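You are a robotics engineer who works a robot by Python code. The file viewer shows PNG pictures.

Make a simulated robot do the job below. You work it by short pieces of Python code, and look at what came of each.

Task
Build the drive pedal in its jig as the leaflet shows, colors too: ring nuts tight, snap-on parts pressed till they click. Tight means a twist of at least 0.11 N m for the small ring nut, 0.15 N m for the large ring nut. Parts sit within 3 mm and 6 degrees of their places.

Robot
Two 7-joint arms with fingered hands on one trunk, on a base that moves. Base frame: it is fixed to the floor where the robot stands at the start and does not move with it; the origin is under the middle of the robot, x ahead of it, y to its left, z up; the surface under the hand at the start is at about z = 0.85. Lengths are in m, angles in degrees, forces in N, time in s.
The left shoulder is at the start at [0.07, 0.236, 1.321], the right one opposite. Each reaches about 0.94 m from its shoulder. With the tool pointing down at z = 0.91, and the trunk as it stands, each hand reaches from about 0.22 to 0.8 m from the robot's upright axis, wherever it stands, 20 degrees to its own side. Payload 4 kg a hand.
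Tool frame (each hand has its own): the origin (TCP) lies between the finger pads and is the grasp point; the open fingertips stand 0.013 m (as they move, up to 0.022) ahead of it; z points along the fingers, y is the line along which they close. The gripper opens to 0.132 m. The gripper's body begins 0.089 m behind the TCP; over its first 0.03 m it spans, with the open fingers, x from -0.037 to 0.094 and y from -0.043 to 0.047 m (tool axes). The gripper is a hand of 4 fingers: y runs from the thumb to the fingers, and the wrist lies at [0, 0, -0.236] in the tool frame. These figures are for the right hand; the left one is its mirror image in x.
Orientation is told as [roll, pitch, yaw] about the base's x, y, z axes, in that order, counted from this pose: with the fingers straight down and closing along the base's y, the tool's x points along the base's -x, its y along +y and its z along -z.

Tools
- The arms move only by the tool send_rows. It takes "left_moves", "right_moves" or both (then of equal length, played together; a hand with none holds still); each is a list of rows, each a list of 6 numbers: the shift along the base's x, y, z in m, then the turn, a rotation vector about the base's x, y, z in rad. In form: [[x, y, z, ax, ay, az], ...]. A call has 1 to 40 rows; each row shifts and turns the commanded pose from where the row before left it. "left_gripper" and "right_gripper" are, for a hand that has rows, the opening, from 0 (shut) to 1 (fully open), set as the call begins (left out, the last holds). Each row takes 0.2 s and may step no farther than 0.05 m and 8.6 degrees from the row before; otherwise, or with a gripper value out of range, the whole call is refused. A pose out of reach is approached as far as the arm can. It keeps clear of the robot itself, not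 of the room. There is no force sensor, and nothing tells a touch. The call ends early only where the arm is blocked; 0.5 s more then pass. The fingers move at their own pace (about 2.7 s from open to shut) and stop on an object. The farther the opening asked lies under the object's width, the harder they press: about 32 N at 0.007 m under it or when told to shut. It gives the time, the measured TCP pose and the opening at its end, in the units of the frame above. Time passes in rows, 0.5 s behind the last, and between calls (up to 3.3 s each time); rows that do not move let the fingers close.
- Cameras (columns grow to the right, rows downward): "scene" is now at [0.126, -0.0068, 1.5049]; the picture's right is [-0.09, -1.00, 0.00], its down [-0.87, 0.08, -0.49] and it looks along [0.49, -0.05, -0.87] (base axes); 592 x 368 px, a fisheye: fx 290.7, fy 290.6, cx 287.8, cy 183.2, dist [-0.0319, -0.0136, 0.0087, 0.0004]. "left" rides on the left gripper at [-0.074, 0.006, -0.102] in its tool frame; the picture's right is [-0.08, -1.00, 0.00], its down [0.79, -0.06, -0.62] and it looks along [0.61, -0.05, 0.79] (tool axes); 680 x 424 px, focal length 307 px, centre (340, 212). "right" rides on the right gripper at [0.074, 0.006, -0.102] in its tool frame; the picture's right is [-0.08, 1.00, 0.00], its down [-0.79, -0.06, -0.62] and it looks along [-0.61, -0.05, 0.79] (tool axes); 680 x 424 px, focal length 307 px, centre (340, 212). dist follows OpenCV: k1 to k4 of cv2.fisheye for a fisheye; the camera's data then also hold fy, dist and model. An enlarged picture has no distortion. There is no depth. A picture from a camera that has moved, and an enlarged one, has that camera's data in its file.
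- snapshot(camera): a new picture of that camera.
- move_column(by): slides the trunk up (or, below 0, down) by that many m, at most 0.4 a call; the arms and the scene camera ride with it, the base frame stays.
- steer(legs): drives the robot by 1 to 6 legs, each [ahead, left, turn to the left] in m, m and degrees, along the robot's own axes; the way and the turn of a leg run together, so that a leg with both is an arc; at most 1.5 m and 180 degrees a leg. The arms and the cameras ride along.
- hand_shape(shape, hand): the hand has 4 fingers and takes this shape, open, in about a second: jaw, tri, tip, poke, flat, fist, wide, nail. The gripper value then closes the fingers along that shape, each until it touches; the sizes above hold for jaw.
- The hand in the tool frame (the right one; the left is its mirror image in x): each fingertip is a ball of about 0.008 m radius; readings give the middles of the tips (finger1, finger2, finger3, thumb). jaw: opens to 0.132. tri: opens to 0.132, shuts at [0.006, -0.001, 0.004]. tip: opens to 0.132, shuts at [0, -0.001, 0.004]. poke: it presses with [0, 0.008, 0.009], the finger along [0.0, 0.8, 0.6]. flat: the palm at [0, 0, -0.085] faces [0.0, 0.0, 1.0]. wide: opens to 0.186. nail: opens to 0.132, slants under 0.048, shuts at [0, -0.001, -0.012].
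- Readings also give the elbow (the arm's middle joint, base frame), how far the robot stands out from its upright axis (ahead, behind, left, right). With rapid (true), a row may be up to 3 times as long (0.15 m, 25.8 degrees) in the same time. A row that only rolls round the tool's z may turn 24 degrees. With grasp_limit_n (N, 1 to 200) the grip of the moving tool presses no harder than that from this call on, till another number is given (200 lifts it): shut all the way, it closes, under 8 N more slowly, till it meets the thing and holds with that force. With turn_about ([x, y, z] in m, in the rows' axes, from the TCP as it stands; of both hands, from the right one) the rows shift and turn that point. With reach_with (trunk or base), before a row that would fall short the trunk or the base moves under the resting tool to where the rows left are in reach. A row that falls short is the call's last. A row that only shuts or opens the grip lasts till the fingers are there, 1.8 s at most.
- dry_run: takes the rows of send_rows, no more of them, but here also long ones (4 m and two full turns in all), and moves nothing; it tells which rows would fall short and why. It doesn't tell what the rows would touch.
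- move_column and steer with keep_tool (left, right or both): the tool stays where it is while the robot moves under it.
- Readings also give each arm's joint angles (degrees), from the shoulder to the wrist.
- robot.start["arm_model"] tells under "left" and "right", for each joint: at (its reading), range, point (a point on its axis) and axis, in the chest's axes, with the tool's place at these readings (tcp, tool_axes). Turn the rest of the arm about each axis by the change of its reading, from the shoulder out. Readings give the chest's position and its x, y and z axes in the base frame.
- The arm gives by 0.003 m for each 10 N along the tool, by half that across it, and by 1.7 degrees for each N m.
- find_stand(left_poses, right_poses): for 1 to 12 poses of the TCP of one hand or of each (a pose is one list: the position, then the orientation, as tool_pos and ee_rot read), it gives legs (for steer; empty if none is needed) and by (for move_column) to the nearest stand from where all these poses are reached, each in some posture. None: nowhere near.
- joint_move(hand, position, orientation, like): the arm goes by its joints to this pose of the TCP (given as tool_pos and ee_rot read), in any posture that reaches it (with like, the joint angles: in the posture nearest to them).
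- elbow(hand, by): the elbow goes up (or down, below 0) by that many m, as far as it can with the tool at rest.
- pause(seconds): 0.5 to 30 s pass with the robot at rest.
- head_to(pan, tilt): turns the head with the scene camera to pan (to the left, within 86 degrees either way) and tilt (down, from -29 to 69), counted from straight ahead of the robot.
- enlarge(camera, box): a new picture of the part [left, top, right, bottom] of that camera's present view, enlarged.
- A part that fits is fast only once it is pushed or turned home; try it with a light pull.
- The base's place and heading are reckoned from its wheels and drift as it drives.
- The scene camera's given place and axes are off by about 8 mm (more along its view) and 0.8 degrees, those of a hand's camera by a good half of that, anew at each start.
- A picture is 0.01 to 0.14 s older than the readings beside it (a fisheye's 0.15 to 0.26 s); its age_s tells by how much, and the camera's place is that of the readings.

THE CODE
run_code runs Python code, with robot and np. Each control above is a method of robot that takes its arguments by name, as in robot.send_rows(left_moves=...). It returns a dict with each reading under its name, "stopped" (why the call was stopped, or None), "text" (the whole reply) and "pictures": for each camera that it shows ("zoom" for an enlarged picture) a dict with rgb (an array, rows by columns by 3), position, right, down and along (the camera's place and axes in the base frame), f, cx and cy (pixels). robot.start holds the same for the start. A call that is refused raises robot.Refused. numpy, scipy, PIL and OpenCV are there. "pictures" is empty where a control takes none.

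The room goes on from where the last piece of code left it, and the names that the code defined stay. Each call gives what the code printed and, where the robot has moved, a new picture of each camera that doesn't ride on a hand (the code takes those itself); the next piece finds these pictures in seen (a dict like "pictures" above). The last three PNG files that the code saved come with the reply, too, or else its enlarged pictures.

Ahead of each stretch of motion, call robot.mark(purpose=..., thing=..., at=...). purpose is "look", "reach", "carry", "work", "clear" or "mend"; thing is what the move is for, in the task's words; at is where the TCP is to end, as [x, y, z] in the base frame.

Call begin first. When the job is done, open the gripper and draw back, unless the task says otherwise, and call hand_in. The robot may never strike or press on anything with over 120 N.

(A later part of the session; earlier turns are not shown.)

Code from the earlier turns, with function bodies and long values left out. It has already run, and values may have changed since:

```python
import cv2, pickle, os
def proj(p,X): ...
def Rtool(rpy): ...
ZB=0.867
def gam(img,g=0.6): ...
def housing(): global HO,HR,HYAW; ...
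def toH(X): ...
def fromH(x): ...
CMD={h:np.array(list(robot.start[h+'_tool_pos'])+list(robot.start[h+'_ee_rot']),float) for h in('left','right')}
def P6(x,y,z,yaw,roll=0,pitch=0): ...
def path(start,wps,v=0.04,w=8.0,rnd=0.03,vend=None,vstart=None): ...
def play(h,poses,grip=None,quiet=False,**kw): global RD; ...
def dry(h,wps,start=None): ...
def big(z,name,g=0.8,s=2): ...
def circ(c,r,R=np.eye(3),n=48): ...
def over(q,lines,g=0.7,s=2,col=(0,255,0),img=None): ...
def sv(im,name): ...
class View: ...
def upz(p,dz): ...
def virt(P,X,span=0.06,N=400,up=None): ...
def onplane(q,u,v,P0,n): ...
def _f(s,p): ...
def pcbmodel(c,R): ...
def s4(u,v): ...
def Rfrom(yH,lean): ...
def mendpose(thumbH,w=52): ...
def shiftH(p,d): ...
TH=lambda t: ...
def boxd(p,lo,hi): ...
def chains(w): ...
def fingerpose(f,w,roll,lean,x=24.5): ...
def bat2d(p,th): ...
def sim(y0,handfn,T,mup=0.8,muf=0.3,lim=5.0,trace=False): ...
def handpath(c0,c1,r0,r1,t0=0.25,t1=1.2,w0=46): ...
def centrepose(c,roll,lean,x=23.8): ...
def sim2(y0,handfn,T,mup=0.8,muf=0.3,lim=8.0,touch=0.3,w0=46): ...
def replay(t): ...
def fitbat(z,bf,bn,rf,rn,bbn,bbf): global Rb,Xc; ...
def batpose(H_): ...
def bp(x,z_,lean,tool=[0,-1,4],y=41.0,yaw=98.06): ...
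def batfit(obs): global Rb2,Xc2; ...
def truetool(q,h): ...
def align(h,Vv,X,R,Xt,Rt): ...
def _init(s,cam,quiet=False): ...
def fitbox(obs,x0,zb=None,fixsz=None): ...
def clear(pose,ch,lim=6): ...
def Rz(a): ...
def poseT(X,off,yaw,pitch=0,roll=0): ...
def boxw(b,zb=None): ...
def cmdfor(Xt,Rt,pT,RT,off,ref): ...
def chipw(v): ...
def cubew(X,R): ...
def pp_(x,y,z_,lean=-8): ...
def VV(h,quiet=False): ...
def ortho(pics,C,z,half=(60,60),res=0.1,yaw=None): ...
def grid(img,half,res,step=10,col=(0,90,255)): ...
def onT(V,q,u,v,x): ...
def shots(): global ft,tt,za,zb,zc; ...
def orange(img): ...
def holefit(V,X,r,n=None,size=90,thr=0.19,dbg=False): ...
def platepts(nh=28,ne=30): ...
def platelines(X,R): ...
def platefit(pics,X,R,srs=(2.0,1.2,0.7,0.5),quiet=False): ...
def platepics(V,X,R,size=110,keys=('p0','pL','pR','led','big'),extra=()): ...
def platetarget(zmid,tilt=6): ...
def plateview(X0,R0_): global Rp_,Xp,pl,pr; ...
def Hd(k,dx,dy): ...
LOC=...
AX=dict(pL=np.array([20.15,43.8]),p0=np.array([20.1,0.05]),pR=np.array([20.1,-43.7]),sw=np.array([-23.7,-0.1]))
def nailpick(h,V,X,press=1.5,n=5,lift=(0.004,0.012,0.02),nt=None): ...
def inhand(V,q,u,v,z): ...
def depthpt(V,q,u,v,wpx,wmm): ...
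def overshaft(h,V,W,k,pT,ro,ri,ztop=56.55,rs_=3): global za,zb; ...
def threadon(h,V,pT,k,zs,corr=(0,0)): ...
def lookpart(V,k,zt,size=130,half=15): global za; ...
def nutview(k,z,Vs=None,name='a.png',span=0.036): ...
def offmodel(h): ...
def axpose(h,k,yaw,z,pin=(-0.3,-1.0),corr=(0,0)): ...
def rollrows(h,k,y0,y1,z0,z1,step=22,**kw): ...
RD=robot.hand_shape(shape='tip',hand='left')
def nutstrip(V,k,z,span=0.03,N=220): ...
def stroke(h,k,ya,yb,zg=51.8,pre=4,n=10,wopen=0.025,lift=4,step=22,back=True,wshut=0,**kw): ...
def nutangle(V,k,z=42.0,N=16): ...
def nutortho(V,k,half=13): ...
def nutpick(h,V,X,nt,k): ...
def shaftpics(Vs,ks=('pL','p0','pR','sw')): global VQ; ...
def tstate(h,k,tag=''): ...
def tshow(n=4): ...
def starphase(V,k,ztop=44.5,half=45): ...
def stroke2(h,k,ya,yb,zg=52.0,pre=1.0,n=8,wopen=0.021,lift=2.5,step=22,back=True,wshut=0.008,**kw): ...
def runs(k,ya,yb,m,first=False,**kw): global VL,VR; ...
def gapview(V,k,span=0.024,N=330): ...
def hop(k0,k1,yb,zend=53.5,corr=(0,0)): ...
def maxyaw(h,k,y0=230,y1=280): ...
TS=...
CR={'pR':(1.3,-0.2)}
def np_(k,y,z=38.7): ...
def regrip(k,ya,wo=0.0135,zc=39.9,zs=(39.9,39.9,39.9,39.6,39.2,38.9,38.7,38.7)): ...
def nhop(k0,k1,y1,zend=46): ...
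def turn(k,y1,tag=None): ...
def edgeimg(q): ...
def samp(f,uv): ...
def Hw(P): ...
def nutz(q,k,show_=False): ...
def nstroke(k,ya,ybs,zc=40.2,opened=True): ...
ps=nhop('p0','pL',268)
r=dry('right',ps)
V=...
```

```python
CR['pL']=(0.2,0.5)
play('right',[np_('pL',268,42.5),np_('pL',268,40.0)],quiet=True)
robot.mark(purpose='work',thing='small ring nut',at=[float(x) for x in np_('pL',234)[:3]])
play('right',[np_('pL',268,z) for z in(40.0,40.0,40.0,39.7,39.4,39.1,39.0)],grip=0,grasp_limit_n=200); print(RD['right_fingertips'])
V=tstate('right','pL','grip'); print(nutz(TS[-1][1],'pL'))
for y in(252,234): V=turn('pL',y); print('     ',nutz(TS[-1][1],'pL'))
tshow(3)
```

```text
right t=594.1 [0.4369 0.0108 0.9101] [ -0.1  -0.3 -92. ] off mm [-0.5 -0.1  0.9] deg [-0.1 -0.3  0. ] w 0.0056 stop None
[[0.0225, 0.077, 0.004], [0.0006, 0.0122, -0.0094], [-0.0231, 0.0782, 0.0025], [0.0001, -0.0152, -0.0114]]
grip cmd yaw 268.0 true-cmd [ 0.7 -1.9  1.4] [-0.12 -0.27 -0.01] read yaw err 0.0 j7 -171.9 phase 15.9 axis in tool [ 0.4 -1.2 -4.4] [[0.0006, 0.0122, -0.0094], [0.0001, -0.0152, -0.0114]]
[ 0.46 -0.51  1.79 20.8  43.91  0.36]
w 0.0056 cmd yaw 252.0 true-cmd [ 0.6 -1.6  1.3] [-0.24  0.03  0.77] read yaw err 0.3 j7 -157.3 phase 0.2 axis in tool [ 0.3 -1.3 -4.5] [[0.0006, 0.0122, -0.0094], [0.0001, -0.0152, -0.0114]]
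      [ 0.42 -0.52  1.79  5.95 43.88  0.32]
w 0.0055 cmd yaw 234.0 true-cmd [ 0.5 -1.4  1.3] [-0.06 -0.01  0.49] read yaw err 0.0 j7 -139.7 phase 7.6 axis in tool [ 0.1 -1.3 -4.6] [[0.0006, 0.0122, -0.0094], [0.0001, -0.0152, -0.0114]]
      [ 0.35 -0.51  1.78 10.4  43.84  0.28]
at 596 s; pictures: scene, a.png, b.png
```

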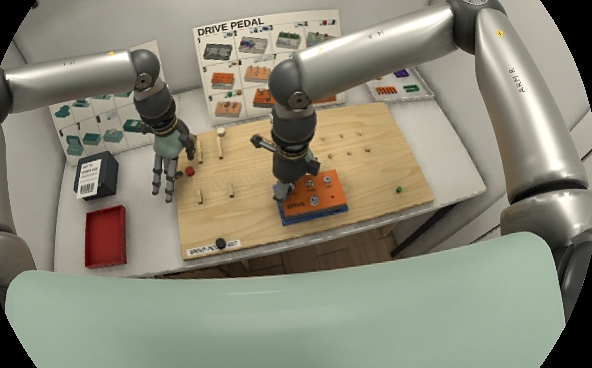

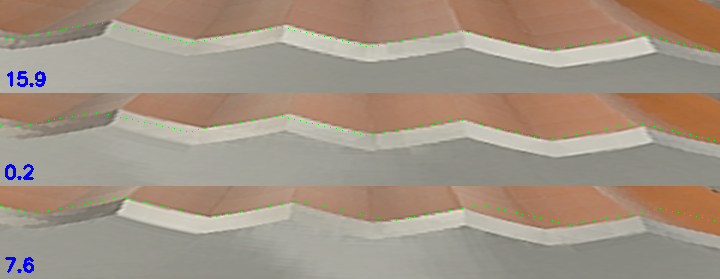

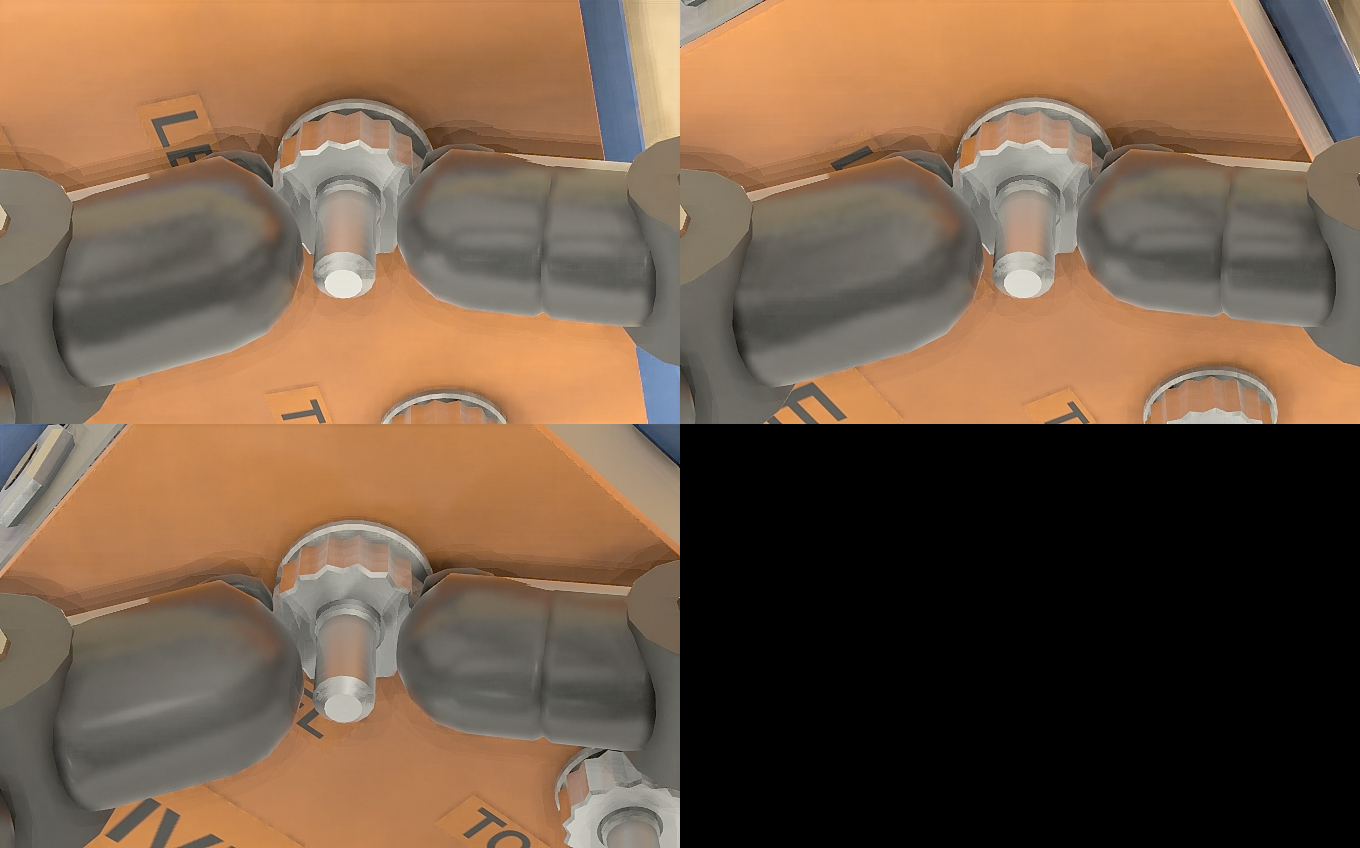

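```python
V=nstroke('pL',268,(253,240),zc=40.0,opened=False)
```

```text
w 0.0068 [[0.023, 0.079, 0.0049], [-0.0228, 0.0837, 0.0]]
grip cmd yaw 268.0 true-cmd [ 0.7 -1.5  1.2] [-0.14 -0.22  0.01] read yaw err 0.0 j7 -172.2 phase 5.5 axis in tool [ 0.  -1.3 -4.6] [[0.0, 0.0118, -0.0103], [0.0004, -0.0145, -0.0116]]
      [ 0.49 -0.52  1.8  10.84 43.83  0.36]
w 0.0067 cmd yaw 253.0 true-cmd [ 0.7 -1.3  1.2] [-0.08 -0.05  0.05] read yaw err -0.1 j7 -158.1 phase 13.7 axis in tool [-0.1 -1.3 -4.6] [[0.0, 0.0118, -0.0103], [0.0004, -0.0145, -0.0116]]
      [ 0.42 -0.54  1.8  18.66 43.8   0.33]
w 0.0067 cmd yaw 240.0 true-cmd [ 0.7 -1.2  1.2] [-0.13  0.04  0.5 ] read yaw err 0.1 j7 -145.7 phase 3.0 axis in tool [-0.2 -1.3 -4.7] [[0.0, 0.0118, -0.0103], [0.0004, -0.0145, -0.0116]]
      [ 0.36 -0.53  1.79  6.36 43.79  0.29]
at 602 s; pictures: scene, a.png, b.png
```

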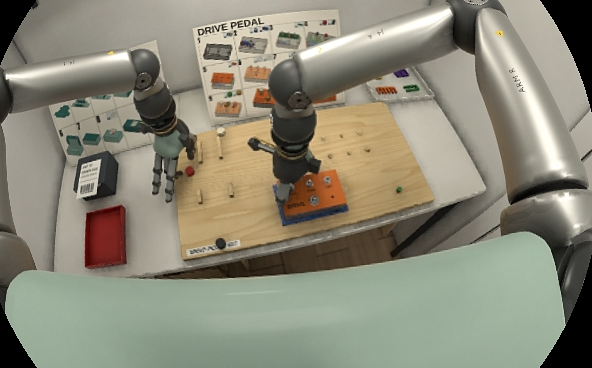

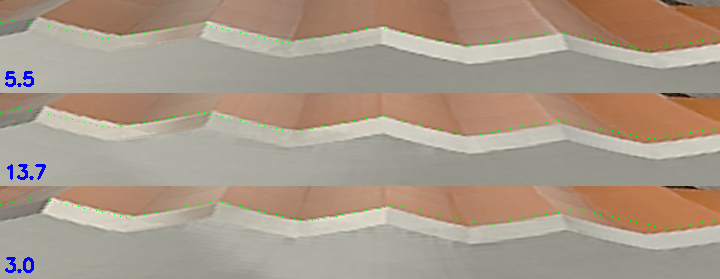

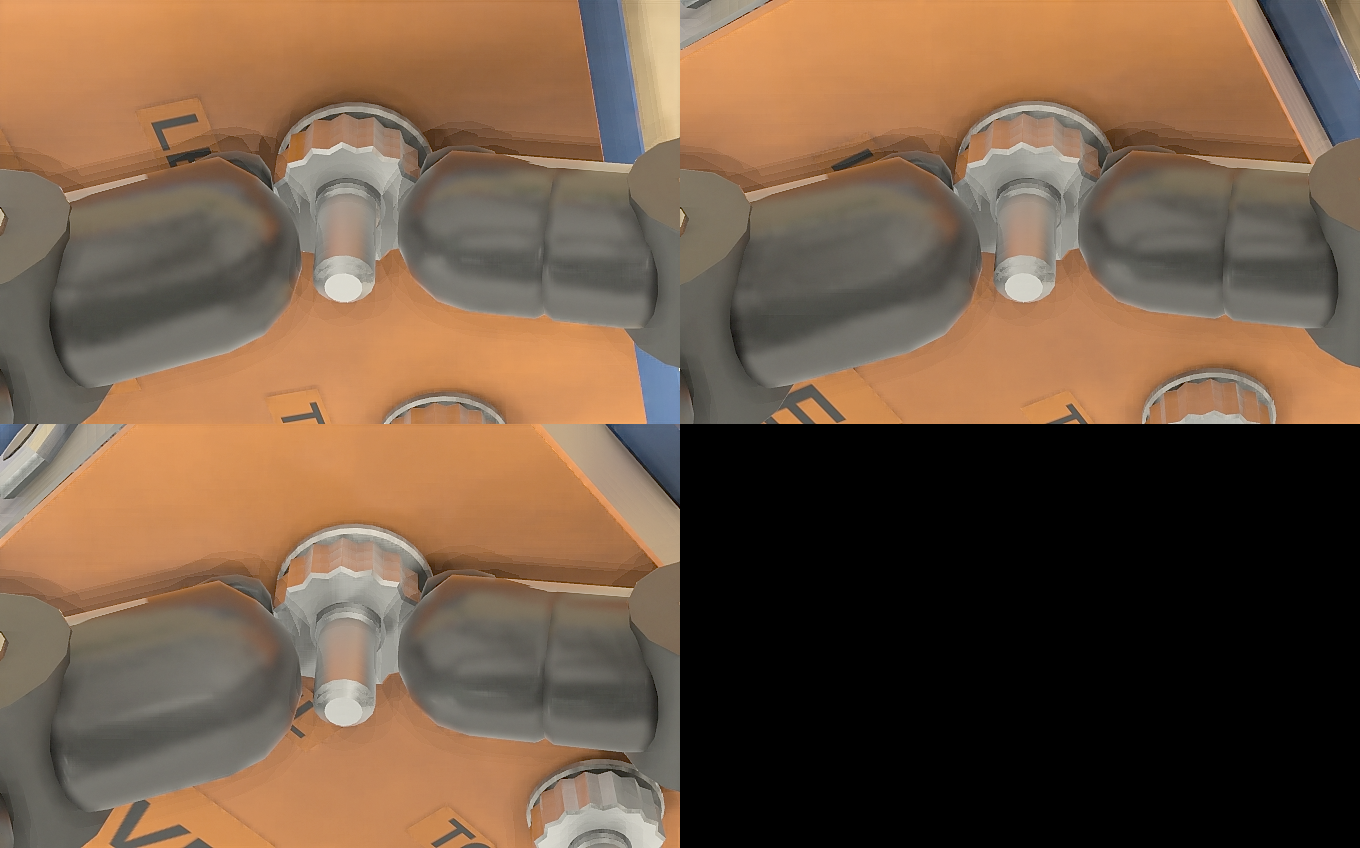

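```python
robot.mark(purpose='clear',thing='small ring nut',at=[float(x) for x in np_('pL',240,66)[:3]])
play('right',[np_('pL',240,z) for z in(39.2,39.8,42)],grip=0.019,quiet=True); V=tstate('right','pL','open')
CR['sw']=(0.2,-0.1)
ps=nhop('pL','sw',172); print(np.round([np.r_[toH(p[:3]),p[5]] for p in ps],1)); r=dry('right',ps)
if 'every row is in reach' in r['text']:
    robot.mark(purpose='reach',thing='large ring nut',at=[float(x) for x in np_('sw',172)[:3]])
    play('right',ps); V=tstate('right','sw','hover'); tshow(2); print(nutz(TS[-1][1],'sw'))
```

```text
open cmd yaw 240.0 true-cmd [ 0.4 -1.5 -0.1] [0.03 0.09 0.07] read yaw err 0.0 j7 -145.5 phase 4.3 axis in tool [ 0.2 -1.2 -2.9] [[-0.0001, 0.0163, -0.0107], [-0.0001, -0.019, -0.012]]
[[ 20.1  44.2  51.9 235.8]
 [ 18.8  42.9  64.4 229. ]
 [ 12.8  36.9  66.  221.6]
 [  6.3  30.3  66.  214.2]
 [ -0.3  23.7  66.  206.8]
 [ -6.9  17.1  66.  199.4]
 [-13.4  10.6  66.  192. ]
 [-20.    4.   66.  184.6]
 [-25.   -1.1  61.2 177.3]
 [-25.1  -1.2  51.9 174. ]
 [-25.1  -1.2  46.  172. ]]
every row is in reach
right fingertips at the last pose, as now bent (base frame): [[0.408, -0.143, 0.925], [0.396, -0.058, 0.927], [0.362, -0.139, 0.928], [0.401, -0.022, 0.928]]
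right t=606.4 [ 0.3994 -0.0395  0.9168] [ -0.2  -0.2 171.9] off mm [0.4 1.6 0.6] deg [-0.2 -0.2 -0.1] w 0.0187 stop None
hover cmd yaw 172.0 true-cmd [ 0.8 -0.2 -0.3] [-0.1  -0.19 -0.01] read yaw err -0.1 j7 -77.0 phase 9.2 axis in tool [-0.3 -1.2  0.9] [[-0.0001, 0.0163, -0.0107], [-0.0001, -0.019, -0.012]]
[ 0.36 -0.24  3.24  8.38 43.9   0.43]
at 606 s; pictures: scene, a.png, b.png
```

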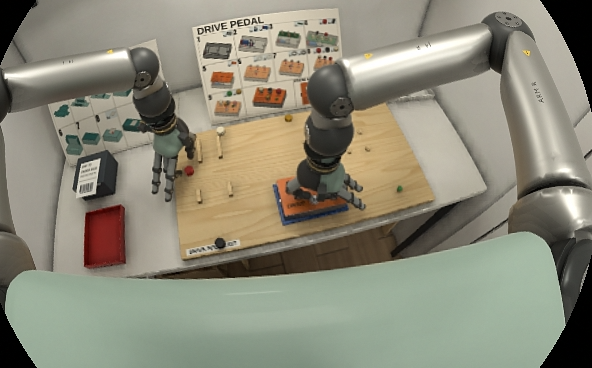

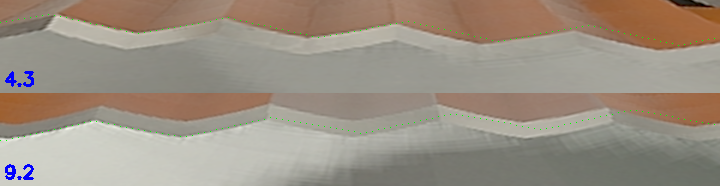

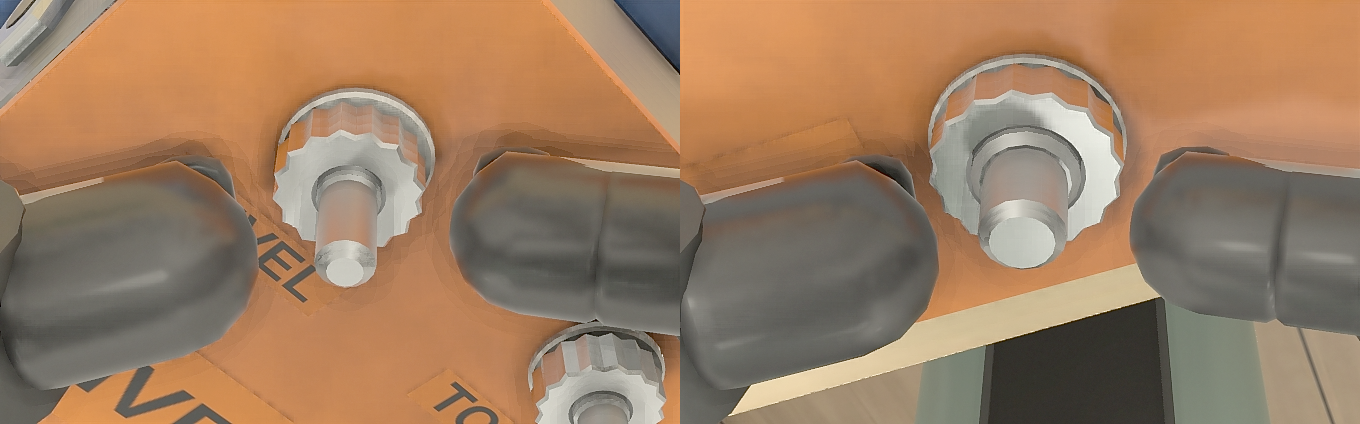

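```python
play('right',[np_('sw',172,42.5),np_('sw',172,40.1)],quiet=True)
robot.mark(purpose='work',thing='large ring nut',at=[float(x) for x in np_('sw',140)[:3]])
play('right',[np_('sw',172,z) for z in(40.1,40.1,40.1,39.8,39.4,39.1,39.0)],grip=0,grasp_limit_n=200); print(RD['right_fingertips'])
V=tstate('right','sw','grip'); print(nutz(TS[-1][1],'sw'))
for y in(162,152): V=turn('sw',y); print('     ',nutz(TS[-1][1],'sw'))
tshow(3)
```

```text
right t=609.3 [ 0.3991 -0.0406  0.9107] [ -0.3  -0.1 172. ] off mm [0.1 0.5 1.5] deg [-0.3 -0.1  0. ] w 0.0111 stop None
[[0.0227, 0.0774, 0.0028], [-0.0005, 0.0145, -0.0105], [-0.0231, 0.0791, 0.0043], [0.0007, -0.0166, -0.0126]]
grip cmd yaw 172.0 true-cmd [0.5 0.2 1.2] [-0.17 -0.23  0.07] read yaw err 0.0 j7 -77.6 phase 7.3 axis in tool [-0.1 -0.9 -4.6] [[-0.0005, 0.0145, -0.0105], [0.0007, -0.0166, -0.0126]]
[ 0.42 -0.27  3.24  8.45 43.78  0.49]
w 0.0108 cmd yaw 162.0 true-cmd [0.8 0.  0.8] [ 0.09 -0.16  0.35] read yaw err 0.2 j7 -67.9 phase 6.0 axis in tool [-0.3 -1.  -5. ] [[-0.0001, 0.014, -0.0093], [0.0007, -0.0166, -0.0126]]
      [ 0.25 -0.25  3.24  7.84 43.74  0.54]
w 0.0067 cmd yaw 152.0 true-cmd [ 1.1 -0.1  0.2] [-0.09  0.01  0.28] read yaw err 0.2 j7 -57.9 phase 7.3 axis in tool [-0.5 -1.  -5.7] [[0.0, 0.0077, -0.0151], [-0.0003, -0.0119, -0.0156]]
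      [-0.4   0.43  3.28  7.05 43.8   0.52]
at 611 s; pictures: scene, a.png, b.png
```

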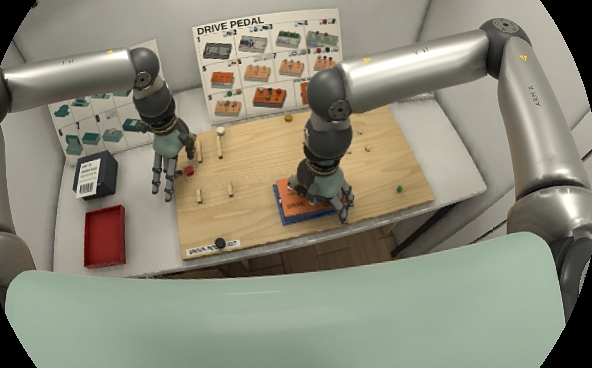

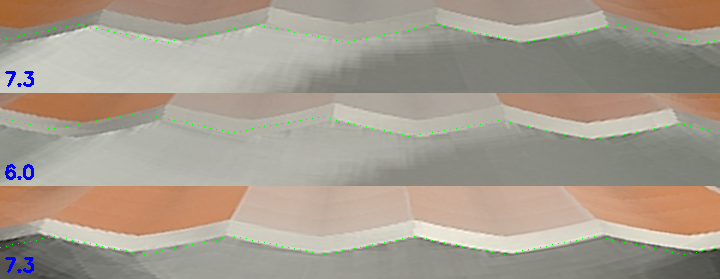

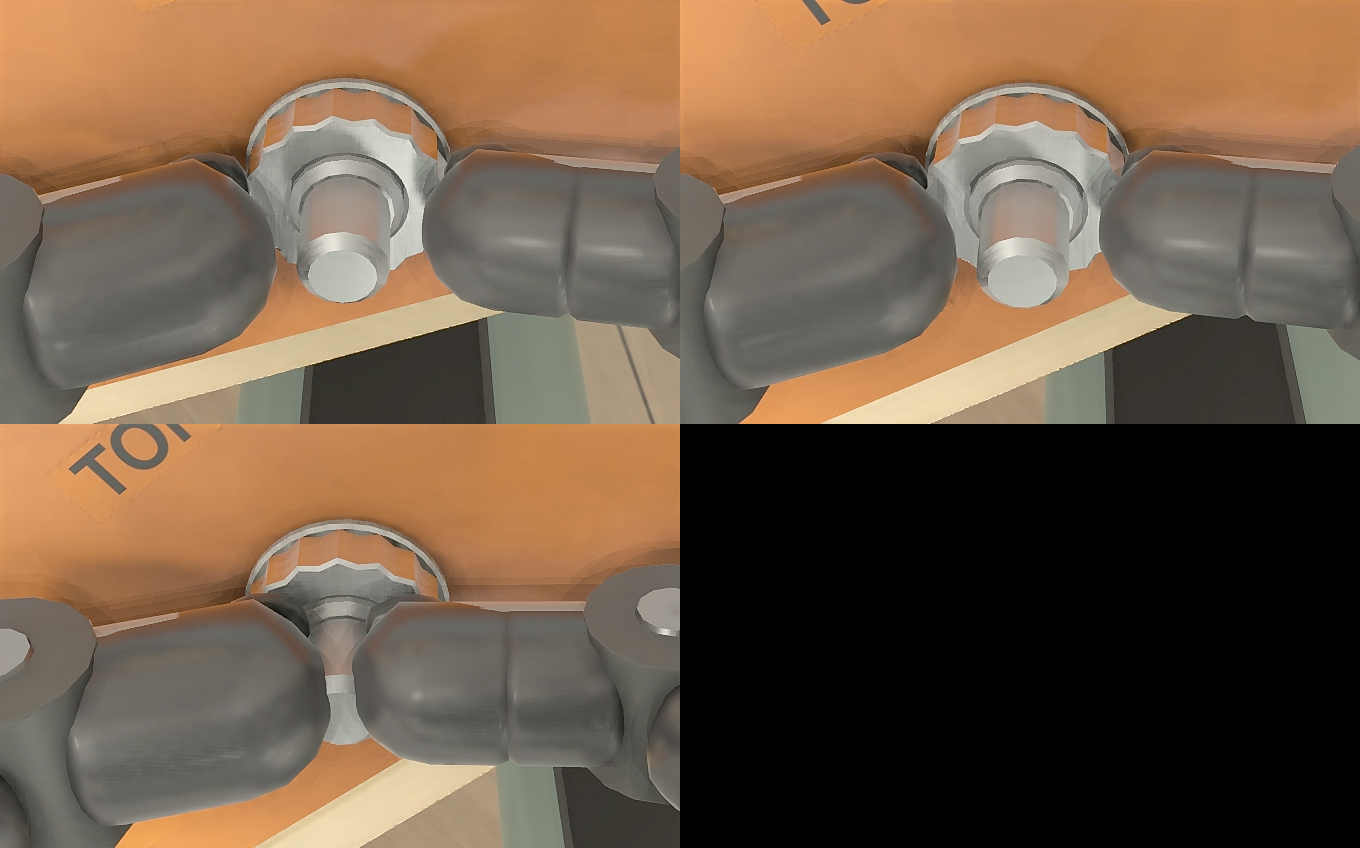

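```python
c0=CMD['right'].copy()
hovLED=P6(*fromH([-35,-229,85]),100)
robot.mark(purpose='clear',thing='large ring nut',at=[float(x) for x in upz(c0,0.04)[:3]])
wps=[upz(c0,0.043),hovLED]; r=dry('right',wps)
ps=path(c0,wps,v=0.04,rnd=0.015,vstart=0.007)
play('right',[c0,c0,upz(c0,0.0005)]+ps[:2],grip=0.022)
robot.mark(purpose='reach',thing='green LED lens',at=[float(x) for x in LOC['led']+[0,0,0.02]])
play('right',ps[2:])
VR=VV('right'); lookpart(VR,'led',20,size=80,half=15); sv(np.hstack([gapview(VR,k,N=165,span=0.03) for k in('sw','pL','p0','pR')]),'c.png')
```

```text
every row is in reach
right fingertips at the last pose, as now bent (base frame): [[0.347, -0.304, 0.952], [0.413, -0.269, 0.969], [0.339, -0.259, 0.951], [0.433, -0.266, 0.97]]
right t=613.4 [ 0.3987 -0.041   0.9345] [ -0.2   0.2 152. ] off mm [ 0.2  0.1 -0.6] deg [-0.2  0.2  0. ] w 0.0233 stop None
right t=616.0 [ 0.4217 -0.2685  0.9534] [  0.1  -0.1 100.2] off mm [ 0.5 -0.5 -1.8] deg [ 0.1 -0.1  0.2] w 0.0233 stop None
view right n=781 med 0.09 | true-cmd mm [ 0.45  0.58 -0.78] deg [ 0.14 -0.18  0.21]
part in tool [ 0.7363  0.462  84.2202]
at 616 s; pictures: scene, a.png, b.png, c.png
```

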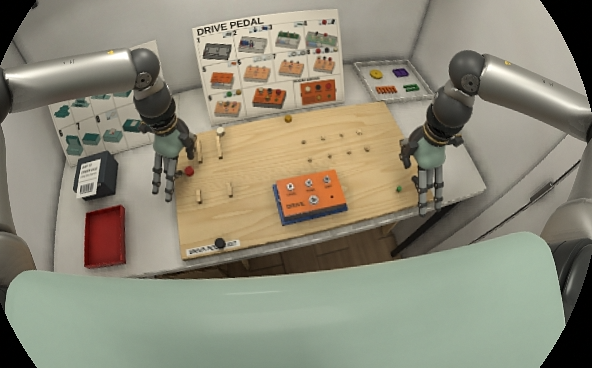

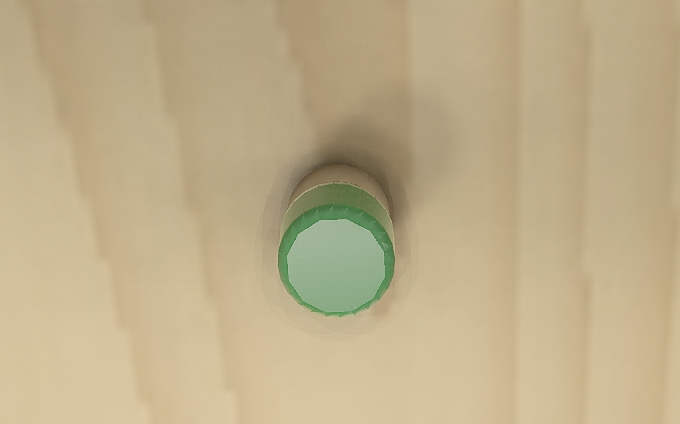

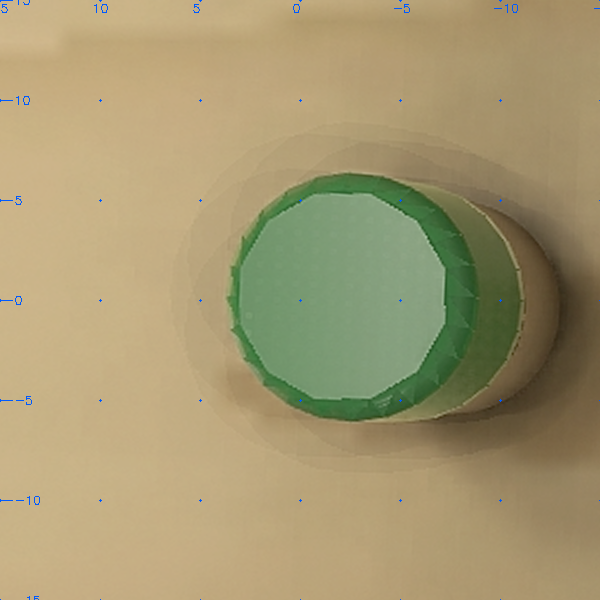

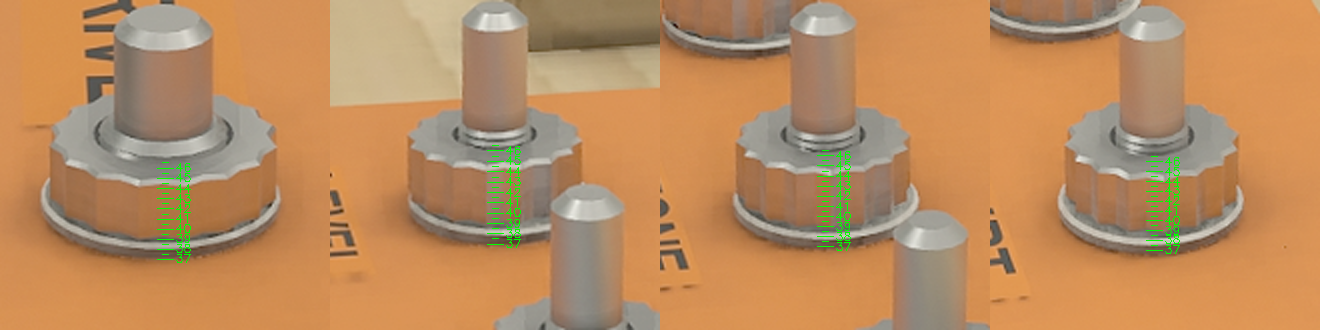

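```python
r=robot.enlarge(camera='scene',box=[205,68,345,122]); big(r['pictures']['zoom'],'a.png',0.8,2)
VS=View('scene'); VL=VV('left')
ims=[]
for k in('kR','kB','kC','cap','led'):
    X=LOC[k]+[0,0,0.009]; q=virt([VS.z(X,60)],X,0.045,135,up=[0,0,1]); ims.append(over(q,[circ(LOC[k],0.0113),circ(LOC[k]+[0,0,0.018],0.0113)],0.7,2))
sv(np.hstack(ims),'b.png')
X=LOC['kR']+[0,0,0.009]; zk=VL.z(X,72); qk=virt([zk],X,0.04,400,up=[0,0,1]); sv(over(qk,[],0.6,2),'c.png')
```

```text
view scene n=1701 med 0.13
view left n=373 med 0.13 | true-cmd mm [-3.72 -2.9  -0.02] deg [ 0.1   0.09 -0.42]
at 616 s; pictures: a.png, b.png, c.png
```

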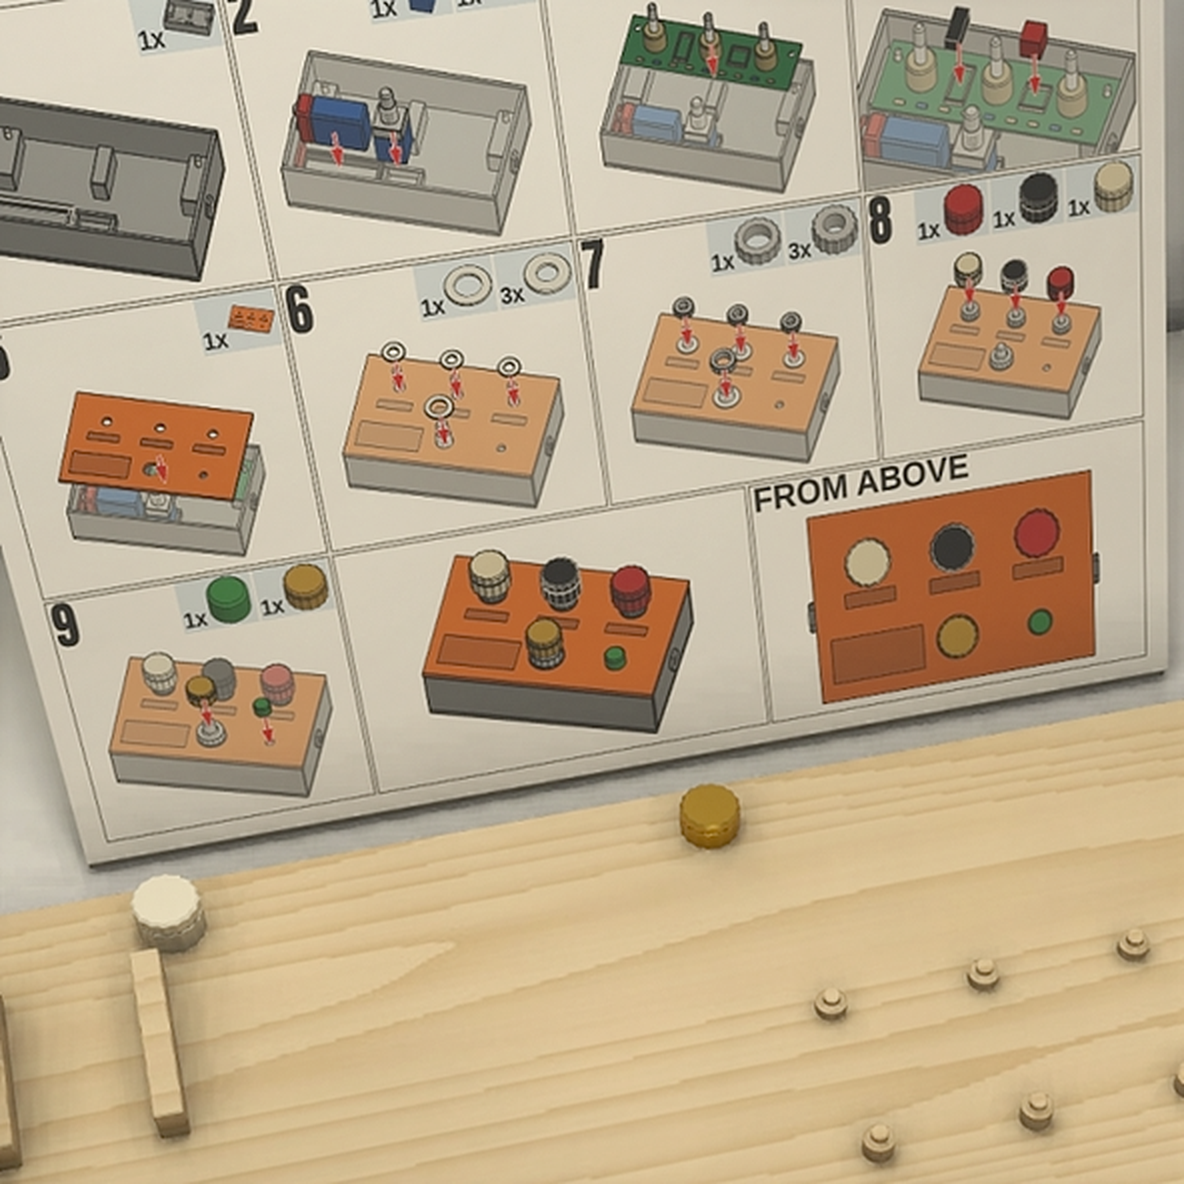

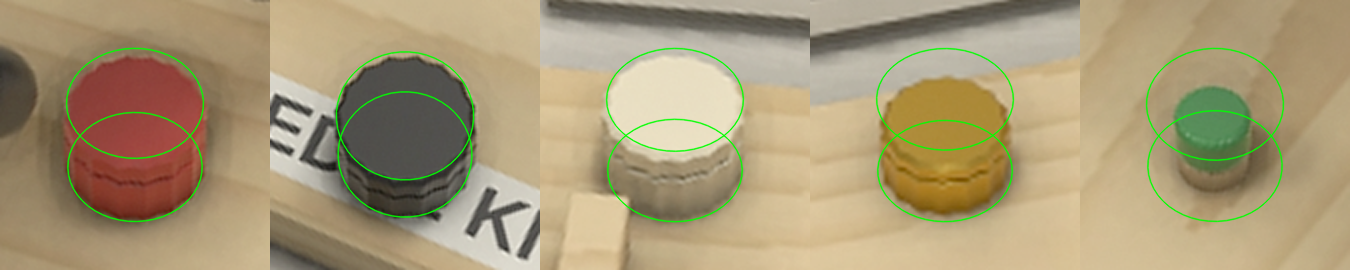

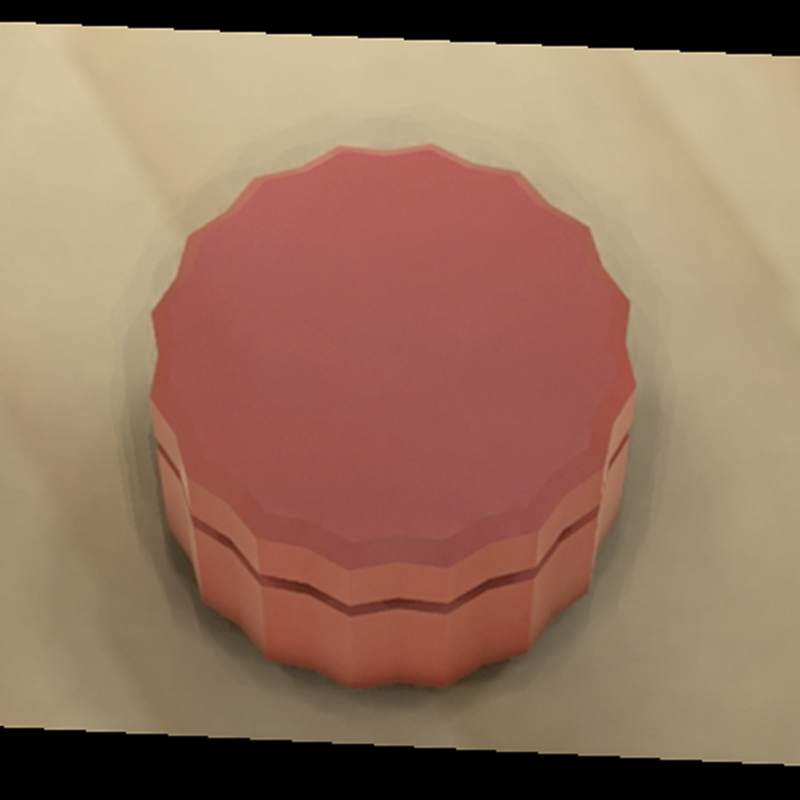

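```python
from scipy.optimize import least_squares
def cylfit(q,X0,obs,R0=11.6,h0=16,fix={}):
    """obs: 2x px of the top rim's left, right, far, near and the bottom rim's near; returns dx,dy,R,h"""
    def ext(x):
        C=X0+HR@np.r_[x[0],x[1],0]/1000
        t=proj(q,circ(C+[0,0,x[3]/1000],x[2]/1000))*2; b=proj(q,circ(C,x[2]/1000))*2
        return np.array([t[:,0].min(),t[:,0].max(),t[:,1].min(),t[:,1].max(),b[:,1].max()])
    m=np.array([o is not None for o in obs]); ob=np.array([o if o is not None else 0 for o in obs],float)
    r=least_squares(lambda x:np.r_[(ext(x)-ob)[m],[(x[i]-v)*200 for i,v in fix.items()]],[0,0,R0,h0]); print('fit',np.round(r.x,2),'res',np.round(r.fun,1))
    return X0+HR@np.r_[r.x[0],r.x[1],0]/1000, r.x
Xk,x=cylfit(qk,LOC['kR'],(150,636,142,573,692)); print(VL.toT(Xk),toH(qk['position'])-toH(Xk))
for v_ in(543,609): 
    d=qk['position']-Xk; d[2]=0; d/=np.linalg.norm(d); print(v_,(onplane(qk,398,v_+4,Xk+d*x[2]/1000,d)-Xk)[2]*1000)
print(RD['left_fingertips'])
```

```text
fit [ 0.41  0.01 11.81 14.62] res [-1.   1.   1.2 -1.1 -0. ]
[-1.0547 -1.9555 45.9788] [ 34.9114  63.4793 147.044 ]
543 17.362743619663057
609 9.899551707129861
[[-0.0228, 0.1009, -0.0108], [0.0004, 0.0268, 0.0044], [0.0227, 0.102, -0.0125], [0.0001, -0.0263, 0.0028]]
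at 616 s; pictures: none, as the robot has not moved
```

```python
def handtop(k,C,yaw,w,z=13.5,half=60,pics=None):
    zq=pics or [VS.z(C,90)]; o=ortho(zq,C,ZB+z/1000,(half,half),0.2); im=grid(gam(o,0.8),(half,half),0.2,20)
    R_=Rtool([0,0,yaw])
    for p,r_ in(((0,w/2+9),9),((0,-w/2-9),9),((0,w/2+16),6),((0,-w/2-16),6),((0,w/2+26),11),((0,-w/2-24),11)):
        d=HR.T@(R_@np.r_[p[0],p[1],0]); cv2.circle(im,(int((half-d[1])/0.2),int((half-d[0])/0.2)),int(r_/0.2),(0,255,0),1)
    return im
sv(np.hstack([handtop('kR',Xk,62,32),handtop('kC',LOC['kC'],8,32)]),'a.png'); sv(handtop('kB',LOC['kB'],8,32),'b.png')
```

```text
at 616 s; pictures: a.png, b.png
```

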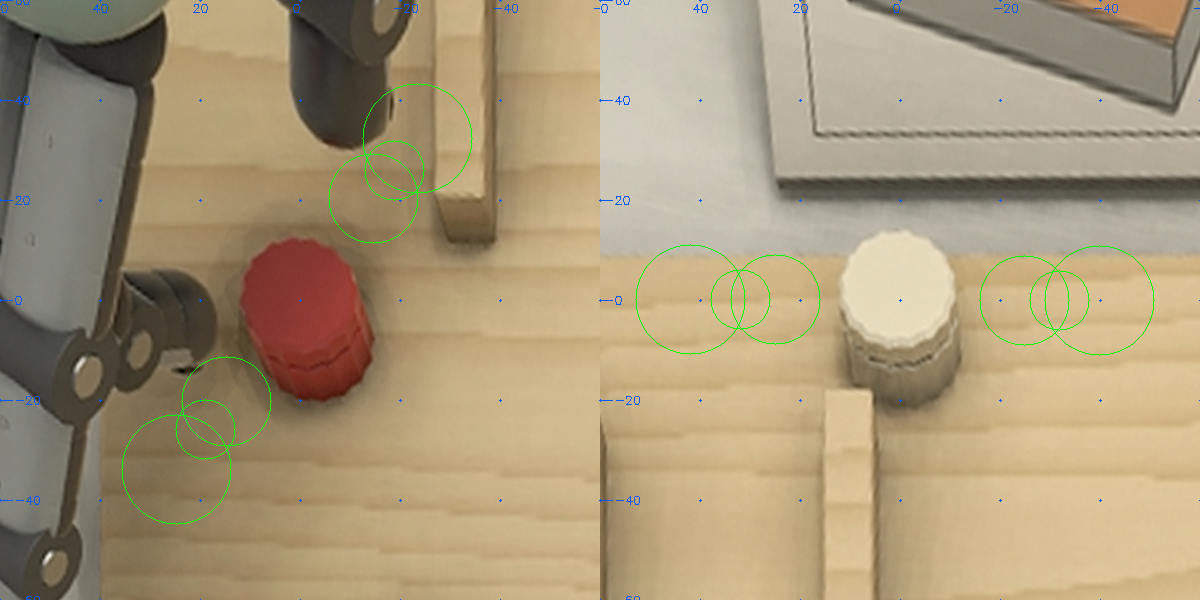

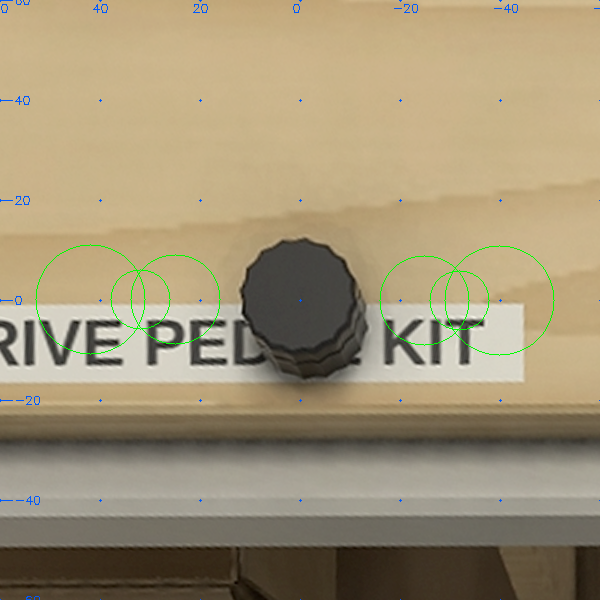

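```python
def tippick(h,V,X,yaw,zt=15.6,w=0.032,n=22,pin=(-0.3,-1.0),lift=(0.004,0.012,0.024),mark=None):
    c0=CMD[h].copy(); d=np.array(X)-V.fromT([pin[0],pin[1],zt]); tg=c0.copy(); tg[:3]+=d; tg[5]=yaw
    ps=[]
    for s_,u_ in((0.35,0.6),(0.7,1),(0.92,1),(1,1)):
        p=c0+(tg-c0)*u_; p[2]=c0[2]+(tg[2]-c0[2])*s_; ps.append(p)
    play(h,ps,grip=w); return tg
tg=tippick('left',VL,Xk,69)
VL=VV('left'); print('knob base in tool',VL.toT(Xk),RD['left_fingertips']); sv(over(VL.z(Xk+[0,0,0.01],130),[],0.7,1),'a.png')
```

```text
left t=617.3 [0.5239 0.269  0.886 ] [ 0.3 -0.1 68.5] off mm [-4.   1.6  0.2] deg [ 0.3 -0.1 -0.5] w 0.0311 stop None
view left n=238 med 0.12 | true-cmd mm [-2.92 -2.95  0.68] deg [ 0.25  0.1  -0.49]
knob base in tool [ 0.0626 -0.3138 16.2984] [[-0.0231, 0.1029, -0.0127], [-0.0005, 0.0244, 0.005], [0.0232, 0.0983, -0.0093], [-0.0006, -0.0252, 0.0039]]
at 617 s; pictures: scene, a.png
```

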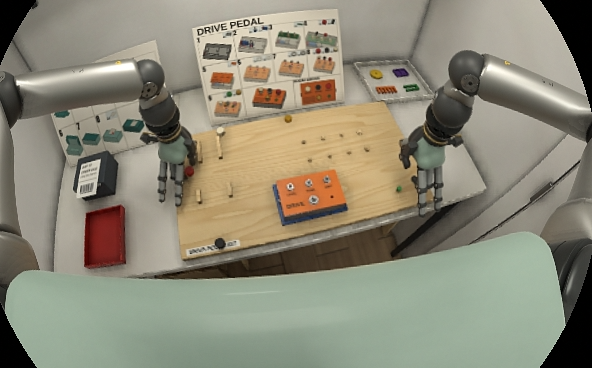

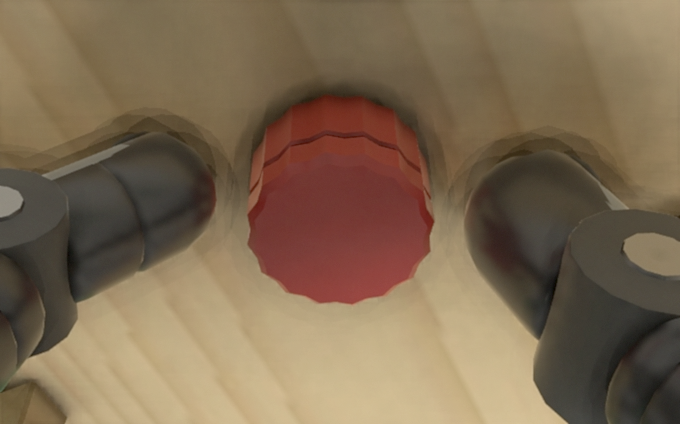

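```python
t2=upz(tg,-0.0006)
play('left',[t2]*4,grip=0,grasp_limit_n=15); print(RD['left_fingertips'])
robot.mark(purpose='carry',thing='red knob',at=[float(x) for x in fromH([*AX['pR'],62])])
play('left',[upz(t2,z) for z in(0.005,0.016,0.032)]); print(RD['left_fingertips'])
VL=VV('left'); X=VL.fromT([0,-1,7]); za=VL.z(X,110); sv(over(za,[circ(VL.fromT([0,-0.8,15.8]),0.0118),circ(VL.fromT([0,-0.8,1.2]),0.0118)],0.7,2),'a.png')
```

```text
left t=619.8 [0.5244 0.267  0.8857] [ 0.3 -0.1 68.5] off mm [-3.5 -0.4  0.5] deg [ 0.3 -0.1 -0.5] w 0.0181 stop None
[[-0.0224, 0.0783, 0.0033], [-0.0008, 0.0177, 0.0044], [0.0229, 0.082, 0.0025], [0.0002, -0.0172, 0.003]]
left t=620.8 [0.5255 0.2678 0.9187] [ 0.3 -0.1 68.5] off mm [-2.4  0.4  1.5] deg [ 0.3 -0.1 -0.5] w 0.018 stop None
[[-0.0224, 0.0783, 0.0033], [-0.0008, 0.0177, 0.0044], [0.0229, 0.082, 0.0025], [0.0002, -0.0172, 0.003]]
view left n=274 med 0.11 | true-cmd mm [-3.35 -3.96  0.5 ] deg [ 0.19  0.07 -0.5 ]
at 621 s; pictures: scene, a.png
```

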